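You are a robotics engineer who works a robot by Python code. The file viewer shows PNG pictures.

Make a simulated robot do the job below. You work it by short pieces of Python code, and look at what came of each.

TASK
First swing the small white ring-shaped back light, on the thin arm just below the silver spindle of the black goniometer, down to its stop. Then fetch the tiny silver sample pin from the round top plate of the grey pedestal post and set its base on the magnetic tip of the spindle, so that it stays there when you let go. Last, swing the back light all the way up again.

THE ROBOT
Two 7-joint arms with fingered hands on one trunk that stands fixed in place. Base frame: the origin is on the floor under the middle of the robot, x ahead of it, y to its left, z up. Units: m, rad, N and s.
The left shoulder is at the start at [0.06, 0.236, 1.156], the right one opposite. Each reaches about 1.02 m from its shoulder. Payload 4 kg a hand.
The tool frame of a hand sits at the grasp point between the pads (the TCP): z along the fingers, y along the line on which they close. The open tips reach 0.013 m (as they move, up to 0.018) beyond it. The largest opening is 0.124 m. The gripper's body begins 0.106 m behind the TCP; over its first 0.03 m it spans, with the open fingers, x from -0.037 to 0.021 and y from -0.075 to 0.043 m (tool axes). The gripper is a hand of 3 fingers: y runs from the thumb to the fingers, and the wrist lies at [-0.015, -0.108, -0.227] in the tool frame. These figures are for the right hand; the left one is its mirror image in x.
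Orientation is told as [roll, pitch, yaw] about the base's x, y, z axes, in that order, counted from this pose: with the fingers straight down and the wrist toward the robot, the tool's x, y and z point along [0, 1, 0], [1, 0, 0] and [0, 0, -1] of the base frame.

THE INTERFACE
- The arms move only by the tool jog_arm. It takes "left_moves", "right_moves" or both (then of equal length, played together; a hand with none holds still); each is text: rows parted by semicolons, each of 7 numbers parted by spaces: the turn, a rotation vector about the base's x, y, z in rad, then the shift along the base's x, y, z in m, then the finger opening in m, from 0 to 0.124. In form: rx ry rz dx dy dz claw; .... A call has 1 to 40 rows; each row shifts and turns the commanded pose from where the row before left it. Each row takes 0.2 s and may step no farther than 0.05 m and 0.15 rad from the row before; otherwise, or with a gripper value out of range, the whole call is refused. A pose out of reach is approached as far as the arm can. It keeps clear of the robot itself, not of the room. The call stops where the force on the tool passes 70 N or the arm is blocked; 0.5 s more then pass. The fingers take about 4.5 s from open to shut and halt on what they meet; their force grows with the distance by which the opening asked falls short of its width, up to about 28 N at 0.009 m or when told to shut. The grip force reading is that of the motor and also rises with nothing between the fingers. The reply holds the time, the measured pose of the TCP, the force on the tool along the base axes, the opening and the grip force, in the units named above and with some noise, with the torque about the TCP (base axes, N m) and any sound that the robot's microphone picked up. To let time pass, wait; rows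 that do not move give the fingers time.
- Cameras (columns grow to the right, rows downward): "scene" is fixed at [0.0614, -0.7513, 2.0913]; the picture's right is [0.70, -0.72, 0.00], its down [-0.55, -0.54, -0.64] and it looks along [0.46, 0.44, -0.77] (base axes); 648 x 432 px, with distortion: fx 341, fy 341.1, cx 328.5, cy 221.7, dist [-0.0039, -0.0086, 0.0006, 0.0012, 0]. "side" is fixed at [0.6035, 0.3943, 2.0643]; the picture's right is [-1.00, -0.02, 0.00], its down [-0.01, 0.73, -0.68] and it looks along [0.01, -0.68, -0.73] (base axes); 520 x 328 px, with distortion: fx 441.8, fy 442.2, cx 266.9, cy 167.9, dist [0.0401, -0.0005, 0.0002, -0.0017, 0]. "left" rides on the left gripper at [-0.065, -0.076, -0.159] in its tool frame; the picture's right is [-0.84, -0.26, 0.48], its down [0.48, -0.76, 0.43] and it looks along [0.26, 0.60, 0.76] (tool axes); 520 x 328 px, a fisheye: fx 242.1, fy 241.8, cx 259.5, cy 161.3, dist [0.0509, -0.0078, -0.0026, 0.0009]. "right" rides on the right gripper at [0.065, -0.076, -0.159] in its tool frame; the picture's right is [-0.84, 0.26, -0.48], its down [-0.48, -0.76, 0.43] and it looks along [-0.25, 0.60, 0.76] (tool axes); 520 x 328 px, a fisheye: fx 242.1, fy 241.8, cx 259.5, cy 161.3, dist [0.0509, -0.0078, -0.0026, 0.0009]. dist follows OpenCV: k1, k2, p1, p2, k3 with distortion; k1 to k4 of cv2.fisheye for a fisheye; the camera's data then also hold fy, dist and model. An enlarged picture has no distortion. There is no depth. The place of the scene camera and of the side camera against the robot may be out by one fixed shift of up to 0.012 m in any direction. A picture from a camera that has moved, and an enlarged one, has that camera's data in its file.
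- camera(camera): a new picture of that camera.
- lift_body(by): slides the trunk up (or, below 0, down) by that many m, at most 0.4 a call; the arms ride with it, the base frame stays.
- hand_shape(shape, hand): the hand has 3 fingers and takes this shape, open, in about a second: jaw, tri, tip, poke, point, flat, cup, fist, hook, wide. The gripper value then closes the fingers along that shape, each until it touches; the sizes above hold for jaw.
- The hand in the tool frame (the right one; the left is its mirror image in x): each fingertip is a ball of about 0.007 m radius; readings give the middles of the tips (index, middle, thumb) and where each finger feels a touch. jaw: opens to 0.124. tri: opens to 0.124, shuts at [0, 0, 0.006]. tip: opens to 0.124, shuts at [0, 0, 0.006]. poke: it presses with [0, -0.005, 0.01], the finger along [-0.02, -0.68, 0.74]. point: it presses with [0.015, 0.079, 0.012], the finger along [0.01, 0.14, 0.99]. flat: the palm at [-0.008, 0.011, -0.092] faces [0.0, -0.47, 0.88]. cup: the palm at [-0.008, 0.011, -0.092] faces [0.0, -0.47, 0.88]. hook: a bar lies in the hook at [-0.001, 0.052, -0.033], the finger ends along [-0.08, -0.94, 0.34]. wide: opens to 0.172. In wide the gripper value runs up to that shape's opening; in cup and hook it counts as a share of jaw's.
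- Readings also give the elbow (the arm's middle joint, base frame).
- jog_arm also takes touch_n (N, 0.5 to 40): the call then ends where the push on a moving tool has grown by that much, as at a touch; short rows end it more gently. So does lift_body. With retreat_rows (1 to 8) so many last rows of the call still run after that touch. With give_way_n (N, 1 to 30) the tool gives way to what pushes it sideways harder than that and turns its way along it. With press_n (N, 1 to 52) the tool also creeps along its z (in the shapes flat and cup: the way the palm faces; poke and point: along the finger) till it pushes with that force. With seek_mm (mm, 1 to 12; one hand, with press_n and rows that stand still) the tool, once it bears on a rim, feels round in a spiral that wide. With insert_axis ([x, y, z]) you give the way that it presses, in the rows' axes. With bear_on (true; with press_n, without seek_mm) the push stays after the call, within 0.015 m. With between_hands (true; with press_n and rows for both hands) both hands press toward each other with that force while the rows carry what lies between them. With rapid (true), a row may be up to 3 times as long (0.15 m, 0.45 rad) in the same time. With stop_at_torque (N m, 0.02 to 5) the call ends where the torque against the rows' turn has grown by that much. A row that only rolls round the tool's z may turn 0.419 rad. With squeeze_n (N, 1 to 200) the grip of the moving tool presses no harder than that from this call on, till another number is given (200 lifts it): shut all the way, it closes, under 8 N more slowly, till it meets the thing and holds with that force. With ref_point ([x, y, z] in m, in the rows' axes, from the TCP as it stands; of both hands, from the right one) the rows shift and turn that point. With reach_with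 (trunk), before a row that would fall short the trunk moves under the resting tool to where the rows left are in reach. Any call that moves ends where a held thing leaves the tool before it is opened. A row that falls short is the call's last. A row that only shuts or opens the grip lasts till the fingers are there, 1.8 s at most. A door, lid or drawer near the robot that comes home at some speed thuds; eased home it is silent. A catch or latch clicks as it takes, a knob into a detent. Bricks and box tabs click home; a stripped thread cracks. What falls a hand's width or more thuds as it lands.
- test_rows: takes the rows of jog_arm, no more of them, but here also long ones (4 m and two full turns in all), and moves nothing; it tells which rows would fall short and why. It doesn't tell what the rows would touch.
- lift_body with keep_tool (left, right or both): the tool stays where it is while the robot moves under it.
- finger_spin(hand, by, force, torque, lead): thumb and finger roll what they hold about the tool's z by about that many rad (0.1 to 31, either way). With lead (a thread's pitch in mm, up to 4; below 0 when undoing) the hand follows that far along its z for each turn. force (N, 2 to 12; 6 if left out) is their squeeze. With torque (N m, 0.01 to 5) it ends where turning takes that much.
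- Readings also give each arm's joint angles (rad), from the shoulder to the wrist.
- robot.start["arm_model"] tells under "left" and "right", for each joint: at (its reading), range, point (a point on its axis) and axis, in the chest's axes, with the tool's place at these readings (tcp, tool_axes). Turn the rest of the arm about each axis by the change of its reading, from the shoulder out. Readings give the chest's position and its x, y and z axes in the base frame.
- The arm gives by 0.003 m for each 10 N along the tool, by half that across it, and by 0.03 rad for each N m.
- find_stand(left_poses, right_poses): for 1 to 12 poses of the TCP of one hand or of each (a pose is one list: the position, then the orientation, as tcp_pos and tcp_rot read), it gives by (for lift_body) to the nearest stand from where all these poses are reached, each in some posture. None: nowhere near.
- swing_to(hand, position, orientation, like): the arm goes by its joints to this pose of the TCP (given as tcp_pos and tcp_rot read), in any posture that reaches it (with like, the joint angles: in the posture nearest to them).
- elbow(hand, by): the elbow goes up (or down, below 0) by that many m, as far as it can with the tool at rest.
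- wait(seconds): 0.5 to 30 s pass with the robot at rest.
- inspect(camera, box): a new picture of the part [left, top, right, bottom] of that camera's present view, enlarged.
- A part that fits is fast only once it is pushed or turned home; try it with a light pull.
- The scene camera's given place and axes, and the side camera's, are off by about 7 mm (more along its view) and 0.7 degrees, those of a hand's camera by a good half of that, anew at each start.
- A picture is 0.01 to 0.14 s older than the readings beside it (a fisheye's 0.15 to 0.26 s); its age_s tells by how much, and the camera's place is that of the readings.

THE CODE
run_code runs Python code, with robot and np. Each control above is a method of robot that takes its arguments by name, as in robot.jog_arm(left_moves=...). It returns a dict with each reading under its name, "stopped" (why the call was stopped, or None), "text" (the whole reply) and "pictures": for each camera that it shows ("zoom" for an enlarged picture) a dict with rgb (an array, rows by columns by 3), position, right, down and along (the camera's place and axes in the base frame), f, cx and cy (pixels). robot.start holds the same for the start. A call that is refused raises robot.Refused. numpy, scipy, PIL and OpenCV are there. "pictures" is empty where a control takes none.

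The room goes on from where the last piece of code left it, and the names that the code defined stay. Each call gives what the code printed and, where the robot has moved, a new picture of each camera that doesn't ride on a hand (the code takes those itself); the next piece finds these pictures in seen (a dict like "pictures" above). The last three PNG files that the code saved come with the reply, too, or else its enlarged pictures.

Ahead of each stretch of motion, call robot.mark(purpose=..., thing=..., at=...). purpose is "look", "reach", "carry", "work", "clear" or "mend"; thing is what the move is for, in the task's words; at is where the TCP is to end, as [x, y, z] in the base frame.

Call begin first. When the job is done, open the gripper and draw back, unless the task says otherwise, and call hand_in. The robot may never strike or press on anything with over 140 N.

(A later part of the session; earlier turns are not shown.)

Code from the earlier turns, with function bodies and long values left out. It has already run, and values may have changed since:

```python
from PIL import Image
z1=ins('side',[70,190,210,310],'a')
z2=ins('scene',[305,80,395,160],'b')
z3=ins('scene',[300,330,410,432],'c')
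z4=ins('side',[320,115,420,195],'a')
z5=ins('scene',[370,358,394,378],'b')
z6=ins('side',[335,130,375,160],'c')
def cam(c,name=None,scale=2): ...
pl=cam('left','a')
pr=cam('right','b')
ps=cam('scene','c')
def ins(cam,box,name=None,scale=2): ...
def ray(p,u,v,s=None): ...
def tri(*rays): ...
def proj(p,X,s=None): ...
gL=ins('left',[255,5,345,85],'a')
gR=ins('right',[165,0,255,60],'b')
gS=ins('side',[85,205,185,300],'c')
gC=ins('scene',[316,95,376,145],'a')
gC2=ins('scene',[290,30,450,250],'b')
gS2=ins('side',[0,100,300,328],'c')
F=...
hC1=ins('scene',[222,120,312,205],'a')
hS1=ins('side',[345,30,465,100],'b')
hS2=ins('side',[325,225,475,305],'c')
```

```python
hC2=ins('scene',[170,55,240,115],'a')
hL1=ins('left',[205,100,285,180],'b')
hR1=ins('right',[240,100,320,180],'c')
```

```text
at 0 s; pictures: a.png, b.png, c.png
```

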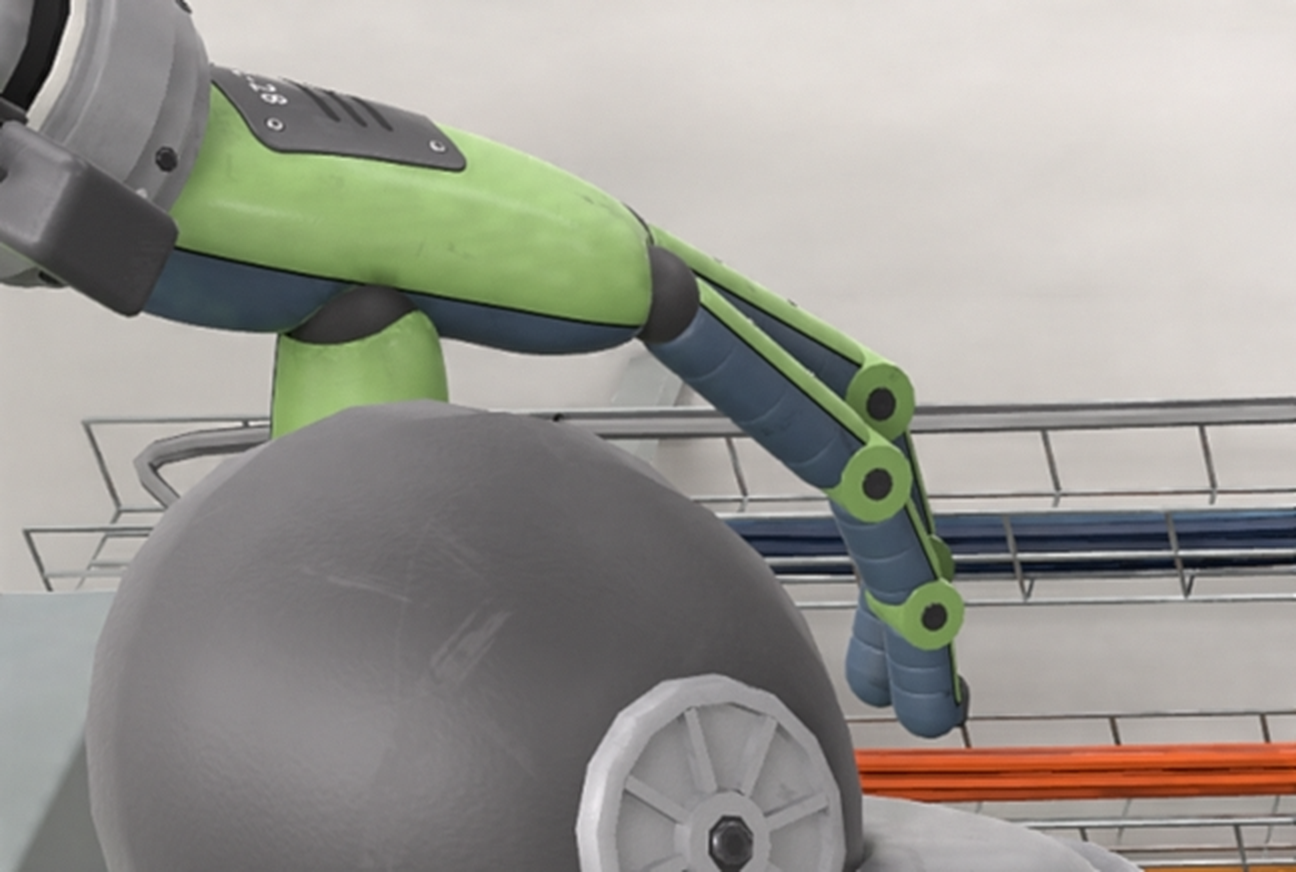

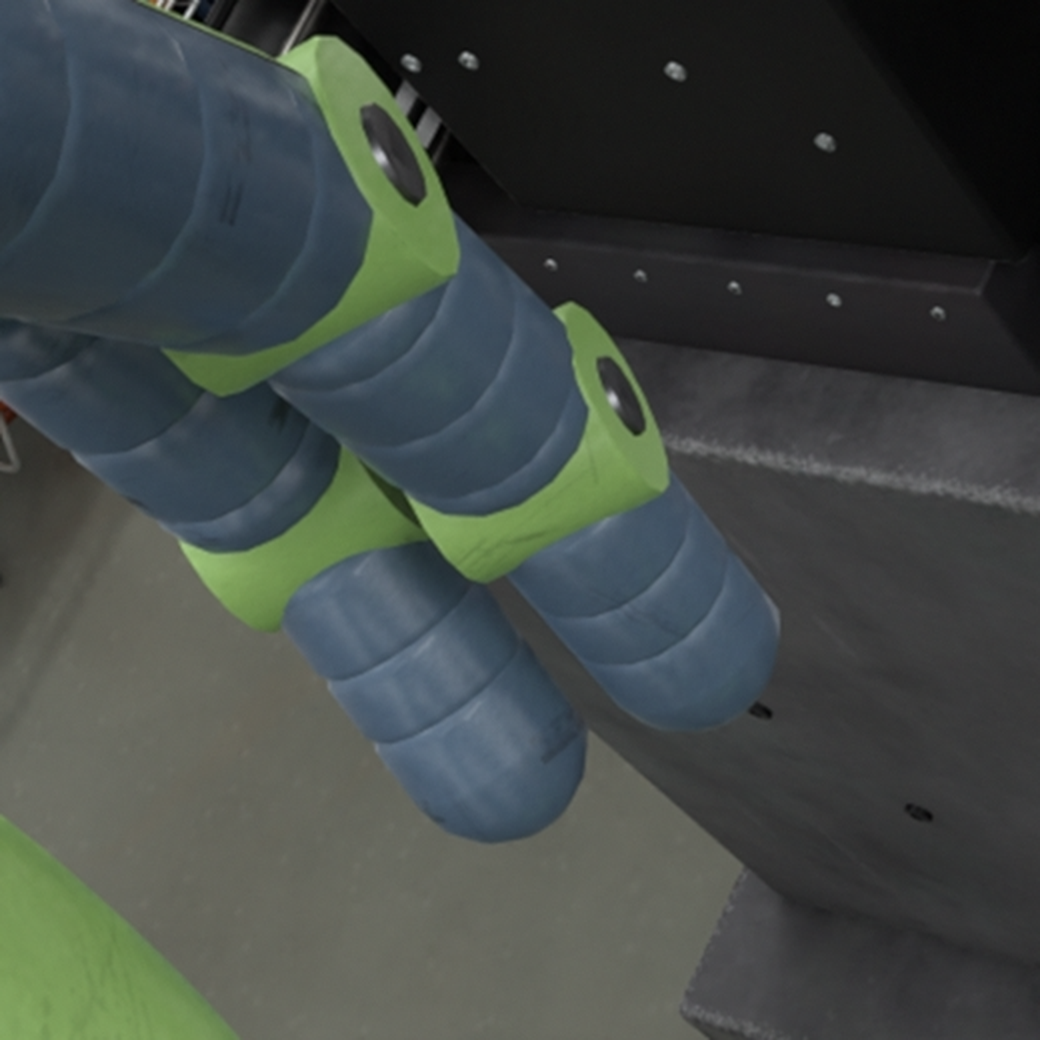

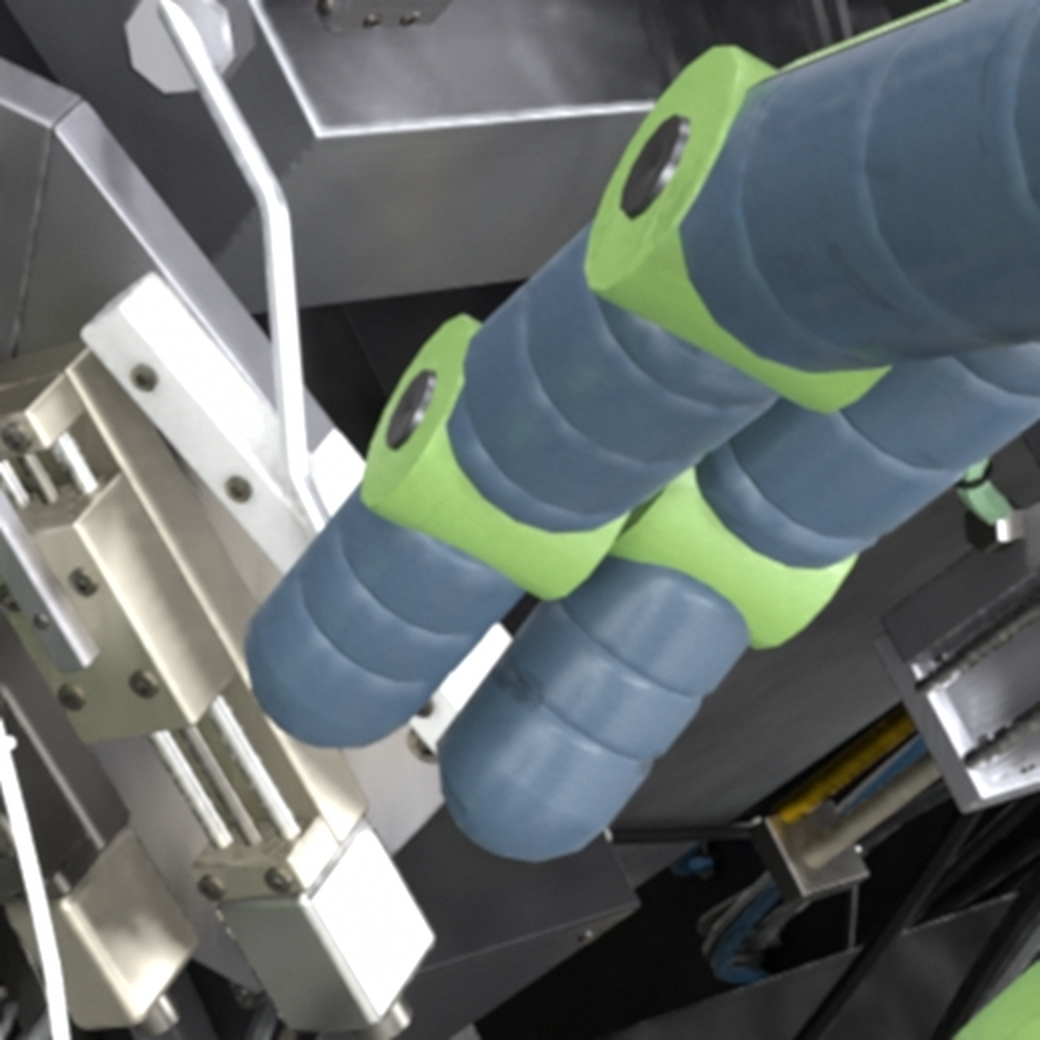

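```python
hL2=ins('left',[270,270,330,326],'a')
hR2=ins('right',[195,270,310,328],'b')
fL=ins('left',[440,110,520,285],'c')
```

```text
at 0 s; pictures: a.png, b.png, c.png
```

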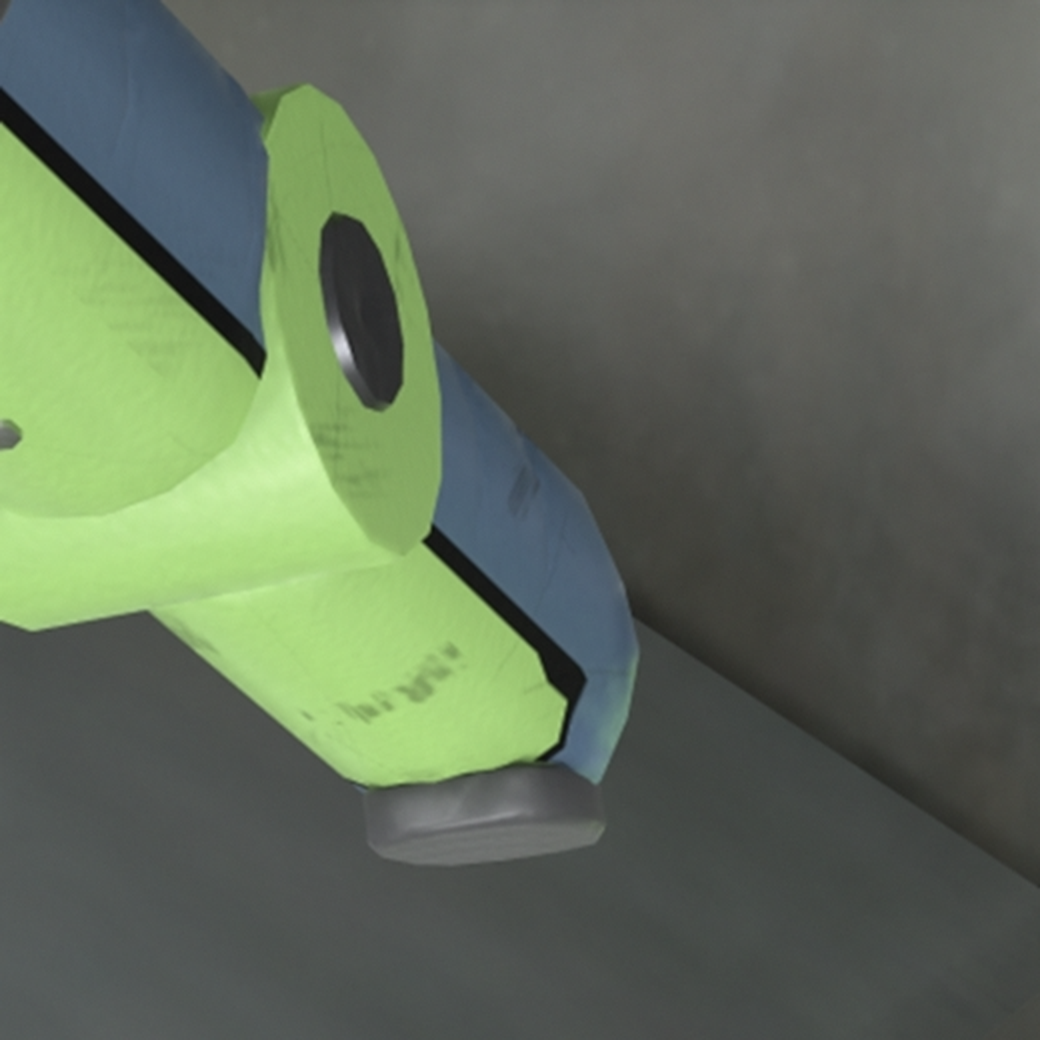

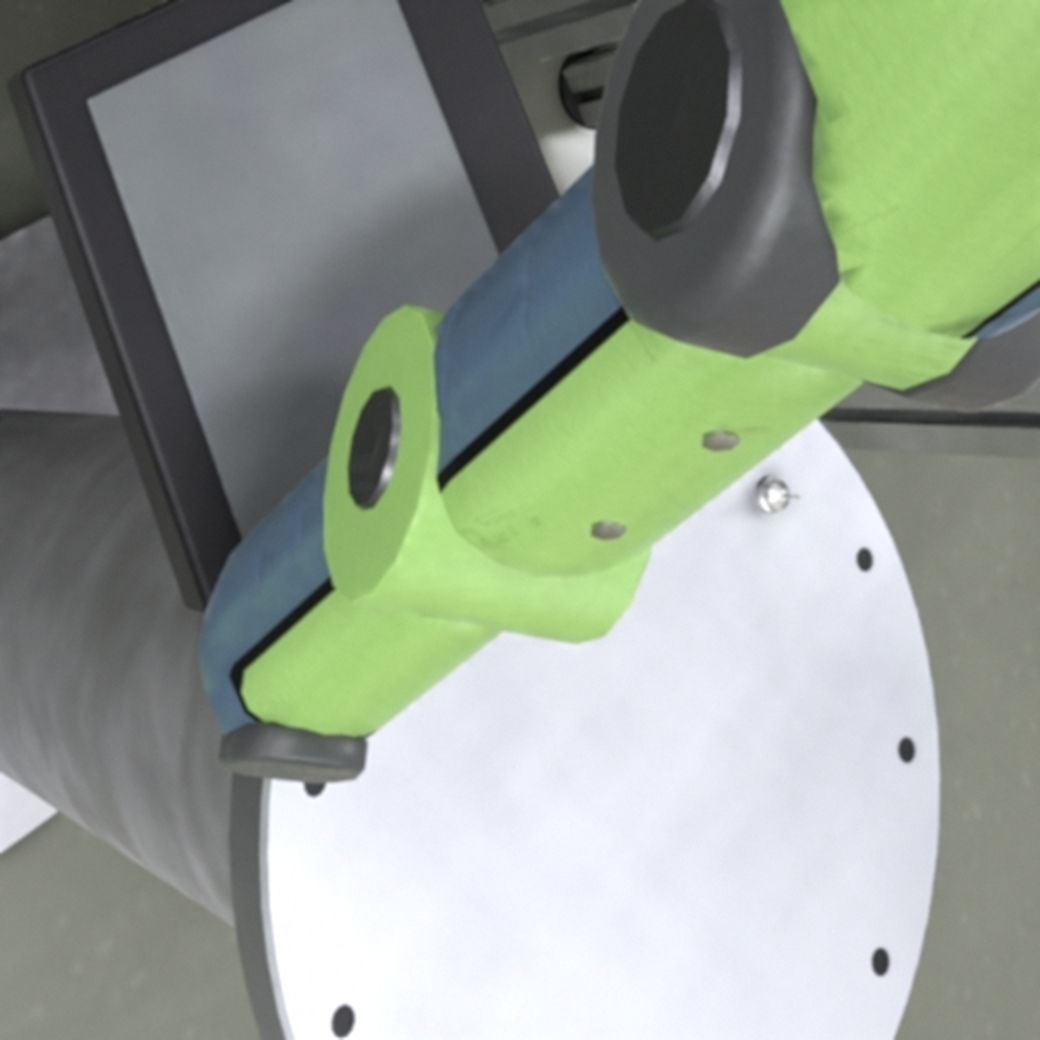

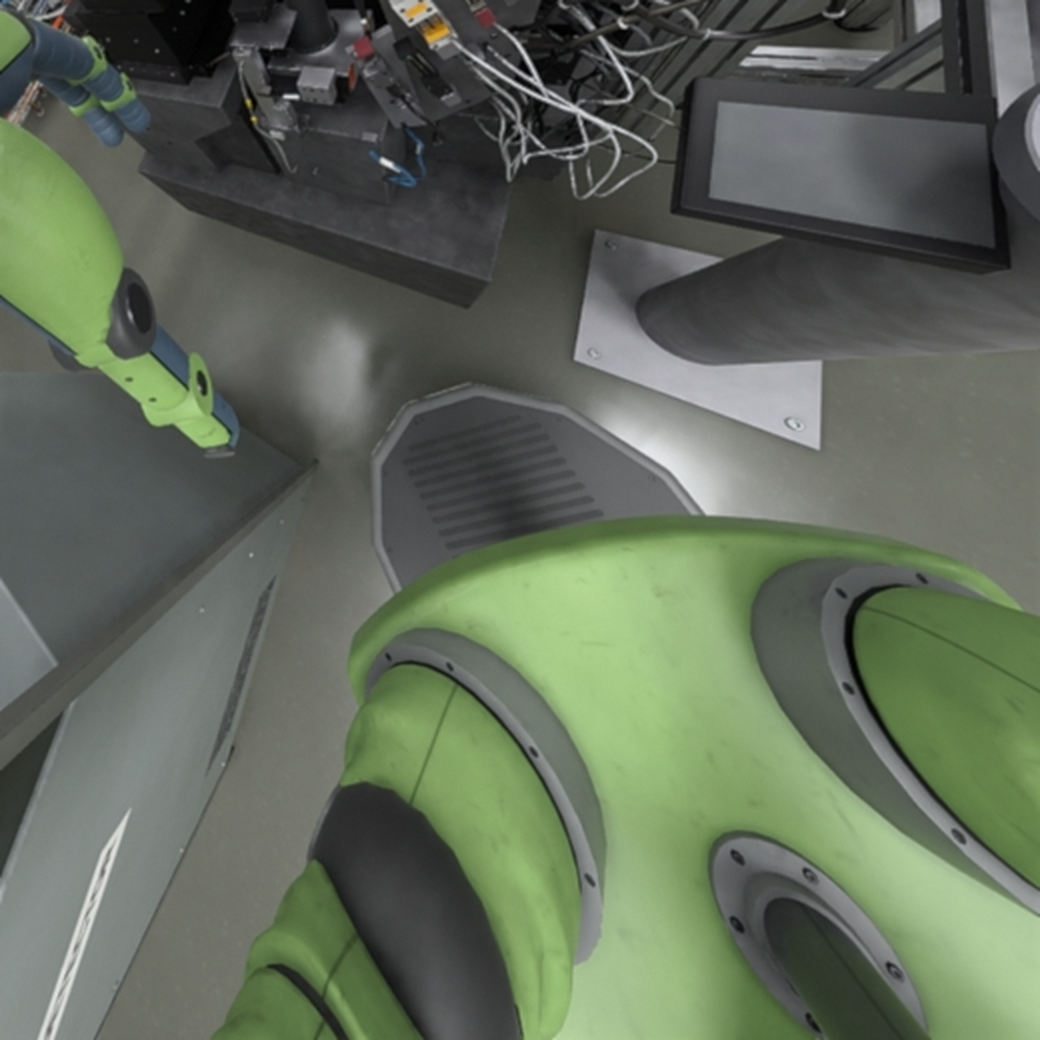

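```python
oL=ins('left',[300,0,440,110],'a')
oR=ins('right',[170,0,300,130],'b')
oS=ins('side',[100,140,250,260],'c')
```

```text
at 0 s; pictures: a.png, b.png, c.png
```

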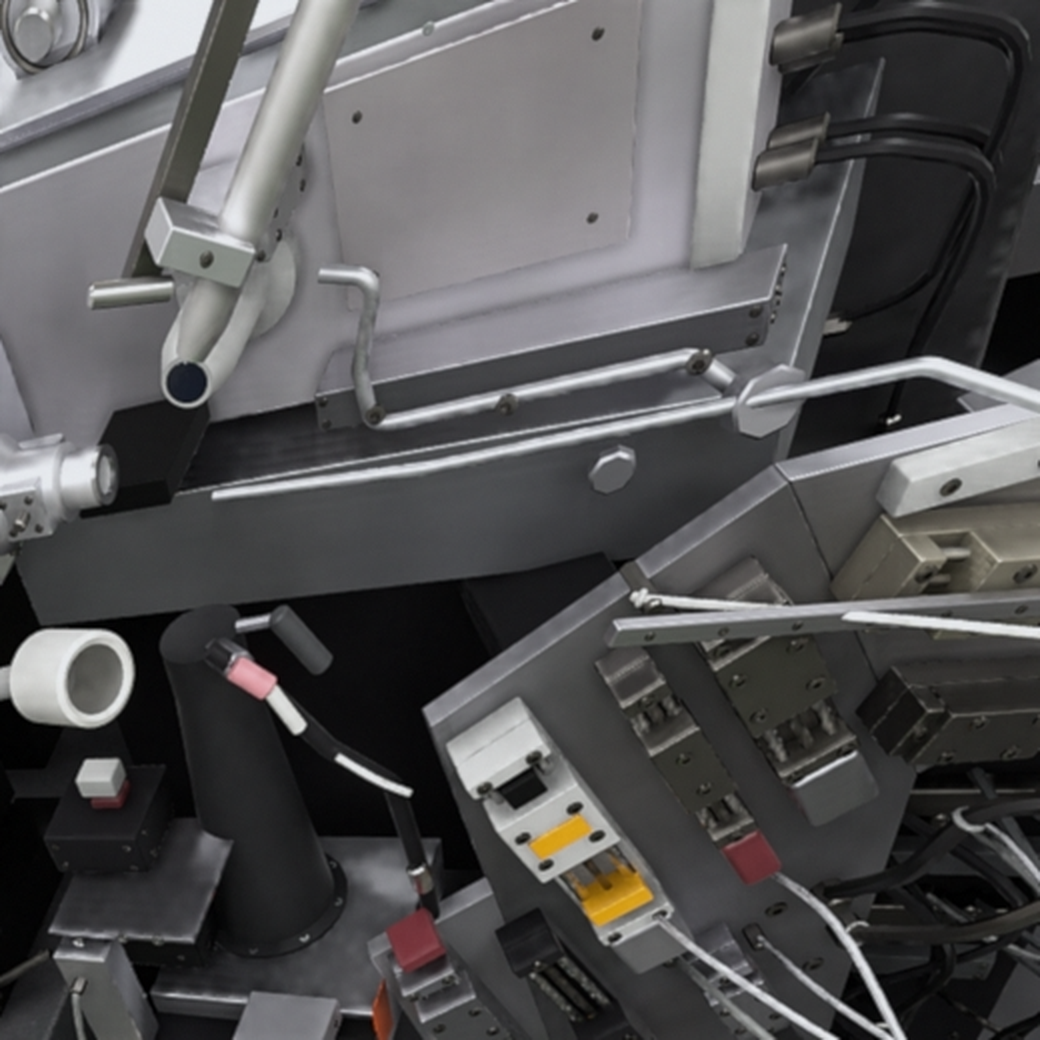

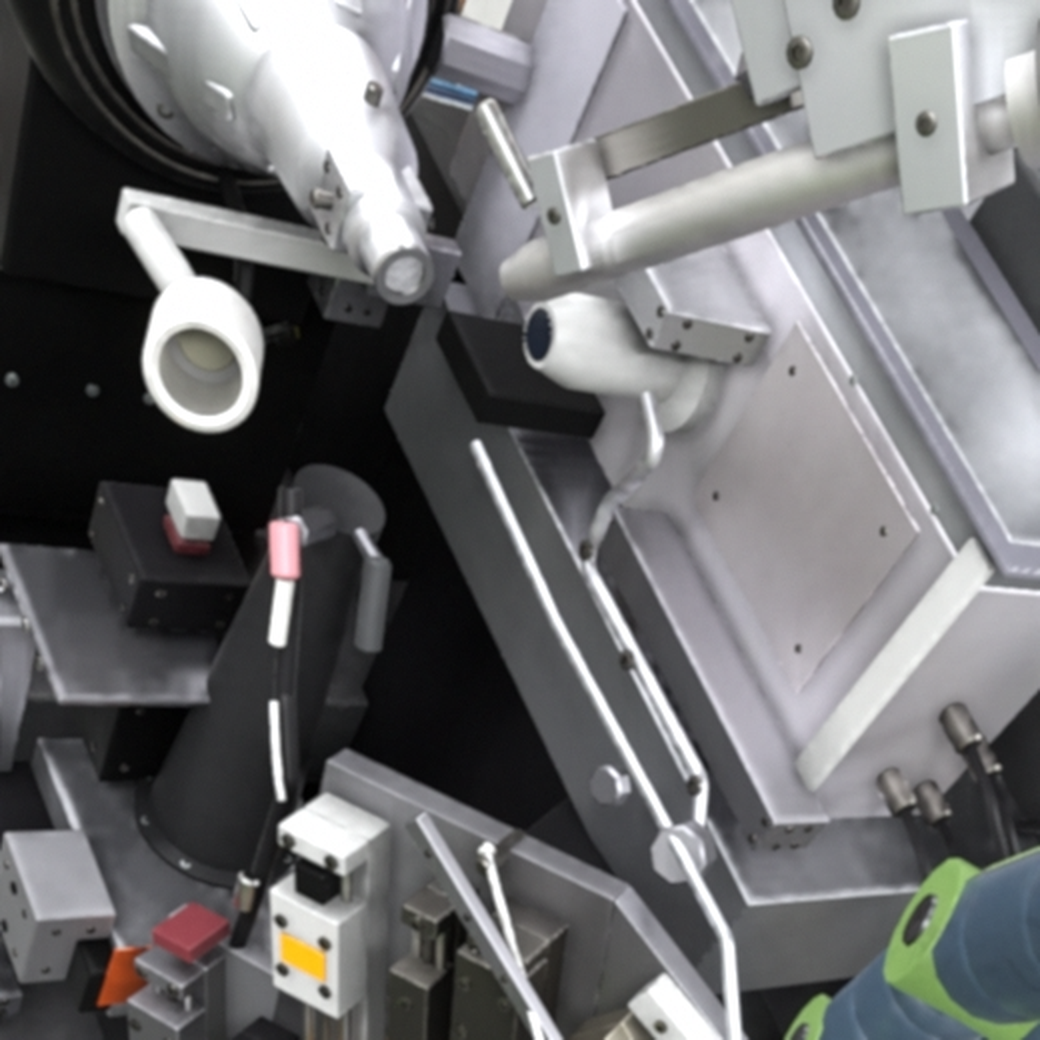

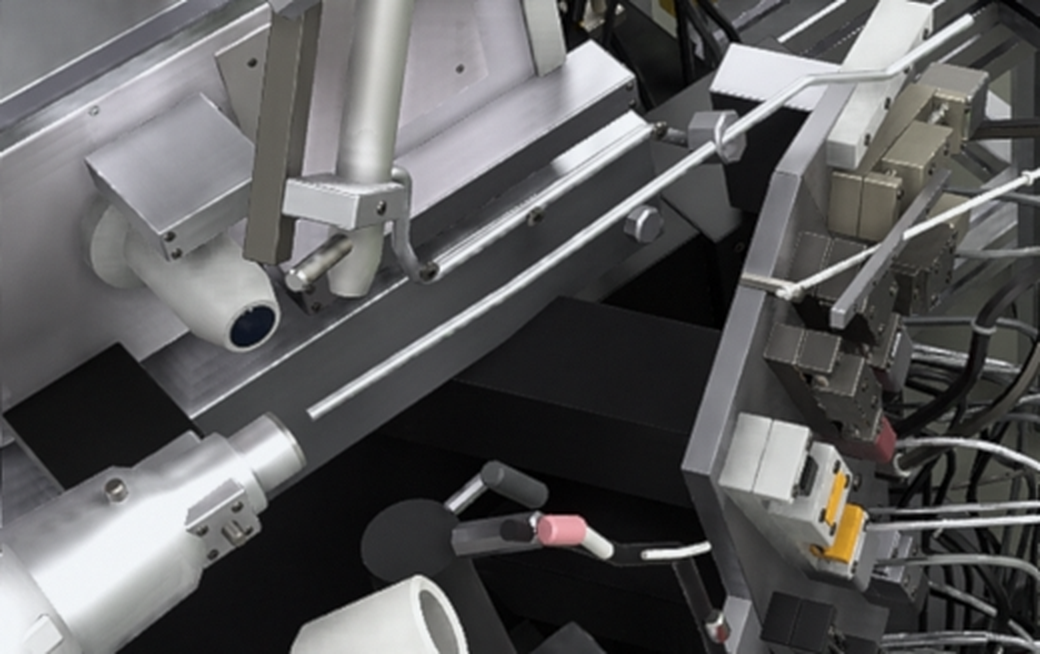

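```python
from scipy.spatial.transform import Rotation as Rot
from scipy.optimize import least_squares
R0=np.array([[0,1,0],[1,0,0],[0,0,-1.]]).T
def Rof(rpy): return Rot.from_euler('xyz',rpy).as_matrix()@R0
def rpyof(R): return Rot.from_matrix(R@R0.T).as_euler('xyz')
st=robot.start
last=dict(st)
def tag(p,c,r=None):
    r=r or last
    p['cam']=c
    if c in('left','right'):
        p['Rt']=Rof(r[c+'_tcp_rot']);p['tcp']=np.array(r[c+'_tcp_pos'])
    else: p['Rt']=np.eye(3)
    return p
for p in (gL,hL1,hL2,fL,oL): tag(p,'left')
for p in (gR,hR1,hR2,oR): tag(p,'right')
for p in (gC,gC2,hC1,hC2,z2,z3,z5): tag(p,'scene')
for p in (gS,gS2,hS1,hS2,oS,z1,z4,z6): tag(p,'side')
pl['s']=2;pr['s']=2;ps['s']=2;tag(pl,'left');tag(pr,'right');tag(ps,'scene')
F={
'tip':[(gL,668,333),(gR,624,517),(gC,680,400)],
'ring':[(gL,645,745),(gR,322,667),(gC,355,618),(gS,692,349)],
'block':[(gL,655,932),(gR,311,850),(gS,566,526)],
'rod':[(gL,884,377),(gR,729,768),(gC,872,659),(gS,529,78)],
'screw':[(gL,392,258),(gR,579,243),(gS,281,171)],
'stud':[(gL,491,437),(gR,492,403),(gC,556,312),(gS,437,232)],
'lens':[(gL,831,145),(gR,826,606),(gC,931,447),(oS,252,325)],
'post':[(gL,858,655),(gR,527,858),(gC,626,797),(gS,657,238)],
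'pin':[(z5,322,226),(z6,73,161),(hR2,771,495)],
'h1':[(z3,486,225),(z4,133,82),(hR2,864,559)],
'h2':[(z3,475,322),(z4,193,57.5),(hR2,906,749)],
'h3':[(z3,416.5,399),(z4,266,58),(hR2,880,961)],
'nozscrew':[(oL,206,259),(gR,846,429),(gC,737,261),(oS,381,208)],
'scrA':[(oL,374,415),(oR,586,549),(oS,429,271),(gC,978,806)],
'scrB':[(oL,506,404),(oR,626,660),(oS,535,215)],
'scrC':[(oL,699,363),(oR,694,785),(oS,659,130)],
'plA':[(oL,357,117),(oR,792,371),(oS,252,63)],
'plB':[(oL,592,217),(oR,798,648),(oS,460,69)],
'plC':[(oL,598,34),(oR,883,531)],
'scr1':[(fL,710,198),(hR2,88,101),(gS2,932,381),(ps,653,618)],
'scr2':[(fL,719,101),(gS2,838,307),(ps,732,618)],
'bolt1':[(fL,594,353),(hS2,367,545)],
'bolt2':[(fL,611,244),(gS2,828,562)],
'corner':[(fL,573,359),(hS2,436,550),(pr,302,575)],
'redtop':[(oL,414,937),(oR,191,927),(gS2,626,475)],
'yel':[(oL,561,837),(oR,303,957),(oS,836,498)],
}
def tipw(r,h,i): return np.array(r[h+'_tcp_pos'])+Rof(r[h+'_tcp_rot'])@np.array(r[h+'_fingertips'][i])
nom={'right':np.array([[0.008,0.069,0.005],[-0.009,0.069,0.005],[0,-0.069,0.002]])}
nom['left']=nom['right']*[-1,1,1]
def tipn(r,h,i): return np.array(r[h+'_tcp_pos'])+Rof(r[h+'_tcp_rot'])@((np.array(r[h+'_fingertips'][i])+nom[h][i])/2)
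A=[(hC1,824,438,tipn(st,'right',0)),(hC1,876,470,tipn(st,'right',1)),(hC1,356,764,tipn(st,'right',2)),
(hS1,222,535,tipn(st,'right',0)),(hS1,882,505,tipn(st,'right',2)),(hS2,181,489,tipn(st,'left',1)),(hS2,922,448,tipn(st,'left',2)),
(hC2,926,705,tipn(st,'left',0)),(hC2,880,675,tipn(st,'left',1)),
(hL1,688,640,tipn(st,'left',0)),(hL1,491,747,tipn(st,'left',1)),(hR1,338,655,tipn(st,'right',0)),(hR1,535,765,tipn(st,'right',1)),
(hL2,480,660,tipn(st,'left',2)),(hR2,298,652,tipn(st,'right',2))]
for p,u,v,X in A: print(p['cam'],(u,v),proj(p,X).round(), 'mm/px',round(np.linalg.norm(X-p['position'])/p['f']/2*1000,3))
CAMS=['scene','side','left','right']
E={c:np.zeros(6) for c in CAMS}
def cray(p,u,v,E_=None):
    e=(E_ or E)[p['cam']]
    key=(u,v)
    cache=p.setdefault('cache',{})
    if key not in cache: cache[key]=ray(p,u,v)
    o,d=cache[key]
    return o+p['Rt']@e[3:],Rot.from_rotvec(p['Rt']@e[:3]).apply(d)
def cproj(p,X):
    e=E[p['cam']]
    Xp=p['position']+Rot.from_rotvec(-p['Rt']@e[:3]).apply(np.array(X)-p['position']-p['Rt']@e[3:])
    return proj(p,Xp)
def ctri(*obs): return tri(*[cray(*a) for a in obs])
def BA(verbose=True):
    global E,P
    names=list(F)
    x0=np.concatenate([E[c] for c in CAMS]+[ctri(*F[n])[0] for n in names])
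    def res(x):
        E_={c:x[6*i:6*i+6] for i,c in enumerate(CAMS)}
        r=[]
        for c in CAMS:
            k=1 if c in('scene','side') else .55
            r+=list(E_[c][:3]/(0.009*k))+list(E_[c][3:]/(0.008 if k==1 else 0.003))
        for j,n in enumerate(names):
            X=x[24+3*j:27+3*j]
            for a in F[n]:
                o,d=cray(*a,E_); D=np.linalg.norm(X-o)
                s=np.hypot(D*2/(a[0]['f']*a[0].get('s',1)),0.0004)
                r+=list(np.cross(X-o,d)/s)
        for p,u,v,X in A:
            o,d=cray(p,u,v,E_); r+=list(np.cross(X-o,d)/(0.001 if p['cam'] in('scene','side') else 0.0006))
        return np.array(r)
    s=least_squares(res,x0,loss='soft_l1',x_scale=0.005)
    E={c:s.x[6*i:6*i+6] for i,c in enumerate(CAMS)}
    cov=np.linalg.inv(s.jac.T@s.jac);sd=np.sqrt(np.diag(cov))
    P={n:s.x[24+3*j:27+3*j] for j,n in enumerate(names)}
    if verbose:
        for c in CAMS: print(c,E[c])
        for j,n in enumerate(names): print(n,P[n],sd[24+3*j:27+3*j],[round(float(np.linalg.norm(np.cross(P[n]-cray(*a)[0],cray(*a)[1])))*1000,1) for a in F[n]])
        print([round(float(np.linalg.norm(np.cross(X-cray(p,u,v)[0],cray(p,u,v)[1])))*1000,1) for p,u,v,X in A])
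BA()
```

```text
scene (824, 438) [822. 474.] mm/px 0.231
scene (876, 470) [871. 508.] mm/px 0.228
scene (356, 764) [344. 800.] mm/px 0.214
side (222, 535) [241. 565.] mm/px 0.217
side (882, 505) [894. 536.] mm/px 0.229
side (181, 489) [196. 499.] mm/px 0.196
side (922, 448) [937. 457.] mm/px 0.209
scene (926, 705) [927. 733.] mm/px 0.226
scene (880, 675) [880. 700.] mm/px 0.229
left (688, 640) [627. 625.] mm/px 0.074
left (491, 747) [434. 737.] mm/px 0.076
right (338, 655) [338. 642.] mm/px 0.074
right (535, 765) [519. 748.] mm/px 0.076
left (480, 660) [368. 571.] mm/px 0.056
right (298, 652) [324. 542.] mm/px 0.094
scene [ 0.0016  0.0103 -0.0073 -0.007  -0.0074  0.0034]
side [ 0.0091  0.0017 -0.0023 -0.0034 -0.0069 -0.0042]
left [-0.0019  0.0036 -0.0037  0.0032  0.0042  0.0005]
right [ 0.0022 -0.0029  0.0029 -0.0006  0.0067  0.0053]
tip [ 0.8514 -0.0819  1.397 ] [0.0019 0.0011 0.0018] [0.2, 0.3, 0.1]
ring [ 0.8007 -0.0389  1.3498] [0.0016 0.001  0.0017] [0.4, 0.7, 0.3, 0.4]
block [ 0.8513 -0.0342  1.2592] [0.0022 0.0013 0.0022] [0.7, 0.9, 0.6]
rod [ 0.8629 -0.1261  1.3501] [0.0019 0.0011 0.0019] [0.3, 0.2, 0.4, 0.5]
screw [ 0.8904 -0.0428  1.4253] [0.0019 0.0011 0.0018] [0.3, 0.0, 0.3]
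stud [ 0.8577 -0.0429  1.3973] [0.0018 0.001  0.0017] [0.3, 0.5, 0.6, 0.6]
lens [ 0.8732 -0.1299  1.3974] [0.0018 0.0011 0.0018] [0.2, 0.3, 0.2, 0.2]
post [ 0.8255 -0.0935  1.3188] [0.0018 0.0011 0.0019] [0.2, 0.9, 0.4, 0.1]
pin [ 0.3788 -0.656   1.0303] [0.002  0.0029 0.0042] [0.0, 0.0, 0.2]
h1 [ 0.3705 -0.7038  1.0284] [0.0022 0.0034 0.0048] [0.3, 0.5, 0.2]
h2 [ 0.3177 -0.7345  1.0284] [0.0022 0.0036 0.0049] [0.2, 0.5, 0.2]
h3 [ 0.2566 -0.7344  1.0287] [0.0023 0.0036 0.0049] [0.3, 0.5, 0.2]
nozscrew [ 0.8145 -0.1259  1.4652] [0.0015 0.001  0.0015] [0.3, 0.2, 0.2, 0.0]
scrA [ 0.8275 -0.1834  1.3629] [0.0017 0.0011 0.0018] [0.4, 0.3, 0.1, 0.1]
scrB [ 0.7937 -0.217   1.3564] [0.0018 0.0013 0.002 ] [0.2, 0.4, 0.2]
scrC [ 0.7506 -0.2601  1.3584] [0.0017 0.0013 0.002 ] [0.3, 0.2, 0.4]
plA [ 0.8833 -0.2164  1.4394] [0.002  0.0014 0.002 ] [0.3, 0.1, 0.1]
plB [ 0.8278 -0.2714  1.381 ] [0.0019 0.0014 0.0021] [0.4, 0.0, 0.2]
plC [ 0.8274 -0.2714  1.4398] [0.0035 0.0015 0.0024] [0.0, 0.0]
scr1 [ 0.4333 -0.3738  0.9354] [0.0023 0.0023 0.0056] [1.7, 0.2, 2.0, 1.9]
scr2 [ 0.5321 -0.4745  0.931 ] [0.0029 0.0038 0.0061] [0.8, 0.5, 1.3]
bolt1 [ 0.3231 -0.1366  1.0029] [0.0043 0.0078 0.0159] [3.3, 0.2]
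bolt2 [ 0.5056 -0.631  -0.0009] [0.0062 0.0309 0.0638] [0.0, 0.0]
corner [ 0.2812 -0.1648  0.9423] [0.0051 0.0087 0.0174] [52.3, 0.5, 104.6]
redtop [ 0.7159 -0.119   1.1781] [0.0021 0.0014 0.0027] [0.1, 0.1, 0.2]
yel [ 0.6812 -0.1678  1.2403] [0.0016 0.0012 0.0021] [0.2, 0.3, 0.2]
[0.1, 0.7, 0.2, 0.6, 0.4, 1.0, 0.3, 0.2, 0.7, 0.2, 0.4, 0.2, 0.8, 0.4, 1.0]
at 0 s; pictures: none, as the robot has not moved
```

```python
F['bolt1']=[(fL,794,423),(hS2,367,545)]
F['corner']=[(fL,820,449),(hS2,436,550)]
F['scr1']=[(fL,710,198),(hR2,88,101),(gS2,932,381)]
F['scr2']=[(fL,719,101),(gS2,838,307)]
BA()
G={
'armend':[(gL,290,775),(gR,209,392),(gC,373,368),(gS,357,595)],
'rodroot':[(gL,320,783),(gR,228,437),(gC,396,410),(gS,372,570)],
'pivot':[(gL,484,487),(gC,917,407)],
'pink':[(gL,962,745),(gR,447,925),(gS,848,224)],
'pinkblk':[(gL,885,692),(gR,457,842),(gS,778,224),(gC,463,782)],
'noztip':[(gL,838,92),(gR,775,522),(gC,765,382),(oS,348,287)],
'nozpinend':[(oL,92,295),(gR,745,267),(gC,668,122),(oS,296,281)],
'nozblockcorner':[(oL,240,288),(gR,850,518),(gC,766,350)],
'bent':[(oL,320,275),(gR,985,693),(gC,1020,507)],
'plateA':[(oL,423,710),(oR,327,762),(oS,683,467)],
'plateB':[(oL,776,465),(oR,628,886),(oS,777,172)],
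'barend':[(oL,613,628),(oR,423,819),(oS,838,316)],
'nut':[(oL,765,402),(oR,680,850),(oS,722,138)],
'rodbend':[(oL,930,366),(oR,724,940),(oS,808,79)],
'wire':[(oL,640,598),(oR,487,852),(oS,788,290)],
'whitebox':[(oL,492,735),(oR,335,820),(oS,770,430)],
'nozscrew2':[(oR,926,123),(gC,1019,11)],
}
for k,v in G.items():
    P[k],e=ctri(*v);print(k,P[k],e)
```

```text
scene [ 0.0021  0.0099 -0.0074 -0.0069 -0.0072  0.0024]
side [ 0.0094  0.0023 -0.0021 -0.003  -0.0067 -0.0038]
left [-0.0028  0.0043 -0.0037  0.0032  0.0042  0.0009]
right [ 0.002  -0.0027  0.0025 -0.0007  0.0066  0.0053]
tip [ 0.8514 -0.0816  1.3971] [0.0019 0.0011 0.0018] [0.2, 0.3, 0.1]
ring [ 0.8008 -0.0387  1.3499] [0.0016 0.001  0.0017] [0.4, 0.7, 0.3, 0.4]
block [ 0.8513 -0.0338  1.2593] [0.0021 0.0013 0.0022] [0.6, 0.9, 0.5]
rod [ 0.863  -0.1259  1.3501] [0.0019 0.0011 0.0019] [0.3, 0.2, 0.4, 0.5]
screw [ 0.8905 -0.0425  1.4254] [0.0019 0.0011 0.0018] [0.3, 0.0, 0.3]
stud [ 0.8577 -0.0426  1.3974] [0.0018 0.001  0.0017] [0.3, 0.4, 0.6, 0.6]
lens [ 0.8732 -0.1297  1.3974] [0.0018 0.0011 0.0018] [0.2, 0.3, 0.2, 0.3]
post [ 0.8256 -0.0932  1.3189] [0.0018 0.0011 0.0019] [0.2, 1.0, 0.4, 0.1]
pin [ 0.3789 -0.6554  1.031 ] [0.002  0.0029 0.0043] [0.0, 0.1, 0.3]
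h1 [ 0.3706 -0.7031  1.0292] [0.0022 0.0034 0.0048] [0.3, 0.4, 0.2]
h2 [ 0.3178 -0.7337  1.0291] [0.0023 0.0036 0.0049] [0.3, 0.5, 0.3]
h3 [ 0.2568 -0.7336  1.0296] [0.0023 0.0036 0.005 ] [0.3, 0.4, 0.2]
nozscrew [ 0.8145 -0.1257  1.4652] [0.0015 0.001  0.0015] [0.3, 0.2, 0.2, 0.1]
scrA [ 0.8276 -0.1831  1.363 ] [0.0017 0.0011 0.0018] [0.4, 0.3, 0.1, 0.1]
scrB [ 0.7938 -0.2167  1.3563] [0.0018 0.0013 0.002 ] [0.2, 0.3, 0.2]
scrC [ 0.7507 -0.2599  1.3584] [0.0017 0.0013 0.002 ] [0.4, 0.2, 0.4]
plA [ 0.8834 -0.2162  1.4394] [0.002  0.0013 0.002 ] [0.3, 0.0, 0.1]
plB [ 0.8279 -0.2711  1.3809] [0.0019 0.0014 0.0021] [0.3, 0.1, 0.2]
plC [ 0.8276 -0.2712  1.4397] [0.0034 0.0015 0.0024] [0.1, 0.1]
scr1 [ 0.4337 -0.3741  0.9338] [0.0024 0.0024 0.0061] [1.5, 0.2, 1.5]
scr2 [ 0.5317 -0.4722  0.9332] [0.003  0.0133 0.0176] [0.6, 0.1]
bolt1 [ 0.0685 -0.6155  0.0355] [0.0208 0.0395 0.0804] [1.0, 0.0]
bolt2 [ 0.5055 -0.6236  0.0132] [0.0062 0.0304 0.0628] [0.3, 0.1]
corner [ 0.0174 -0.6184  0.0237] [0.0244 0.0424 0.0865] [2.7, 0.1]
redtop [ 0.716  -0.1187  1.1781] [0.0022 0.0014 0.0027] [0.1, 0.1, 0.3]
yel [ 0.6813 -0.1675  1.2404] [0.0017 0.0012 0.0021] [0.1, 0.3, 0.2]
[0.1, 0.6, 0.1, 0.5, 0.2, 1.0, 0.2, 0.2, 0.7, 0.3, 0.3, 0.2, 0.7, 0.3, 1.1]
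armend [0.8757 0.028  1.3434] [0.0014, 0.0009, 0.0005, 0.0021]
rodroot [0.8749 0.0206 1.3373] [0.0008, 0.0005, 0.0009, 0.0006]
pivot [ 0.9637 -0.0546  1.3255] [0.0023, 0.0023]
pink [ 0.7696 -0.0919  1.3294] [0.0003, 0.0005, 0.0003]
pinkblk [ 0.7857 -0.0842  1.34  ] [0.0007, 0.0003, 0.0006, 0.0007]
noztip [ 0.8312 -0.1191  1.4298] [0.0004, 0.002, 0.0017, 0.0015]
nozpinend [ 0.8338 -0.0908  1.4706] [0.0002, 0.0003, 0.0001, 0.0004]
nozblockcorner [ 0.8136 -0.1343  1.4502] [0.0005, 0.0004, 0.0002]
bent [ 0.8423 -0.1755  1.4202] [0.001, 0.0005, 0.0004]
plateA [ 0.7335 -0.1429  1.2921] [0.0025, 0.0054, 0.003]
plateB [ 0.7052 -0.2559  1.3396] [0.0003, 0.0003, 0.0002]
barend [ 0.6768 -0.1823  1.341 ] [0.0008, 0.0011, 0.001]
nut [ 0.7274 -0.2666  1.3476] [0.0008, 0.0007, 0.0002]
rodbend [ 0.6943 -0.2938  1.353 ] [0.0005, 0.0005, 0.0007]
wire [ 0.6981 -0.2069  1.3242] [0.0008, 0.0003, 0.0005]
whitebox [ 0.7018 -0.1555  1.2964] [0.003, 0.0022, 0.0041]
nozscrew2 [ 0.7828 -0.21    1.5632] [0.0002, 0.0002]
at 0 s; pictures: none, as the robot has not moved
```

```python
def ins(cam,box,name=None,scale=2,gamma=1.0):
    r=robot.inspect(camera=cam,box=[int(round(b)) for b in box])
    p=r['pictures']['zoom']
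    p['s']=scale
    tag(p,cam,r if 'left_tcp_pos' in r else last)
    if name: show(p,name,gamma=gamma)
    return p
from PIL import ImageDraw
def show(p,name,pts=None,gamma=1.0,lines=None):
    a=(255*(p['rgb']/255.)**gamma).astype(np.uint8)
    im=Image.fromarray(a); s=p['s']; im=im.resize((im.width*s,im.height*s),Image.LANCZOS)
    d=ImageDraw.Draw(im)
    for X in (pts if pts is not None else []):
        u,v=cproj(p,X); d.ellipse([u-2,v-2,u+2,v+2],fill=(255,0,0))
    for L in (lines or []):
        d.line([tuple(cproj(p,X)) for X in L],fill=(255,0,0),width=1)
    im.save(name+'.png')
r=robot.camera(camera='side');print([k for k in r]);print(r['text'])
uL=ins('left',[285,40,365,120],'a',gamma=.55)
uR=ins('right',[150,20,225,95],'b',gamma=.55)
uS=ins('side',[95,240,205,325],'c',gamma=.55)
```

```text
['stopped', 'text', 'taken', 'pictures']
taken
at 0 s; pictures: a.png, b.png, c.png
```

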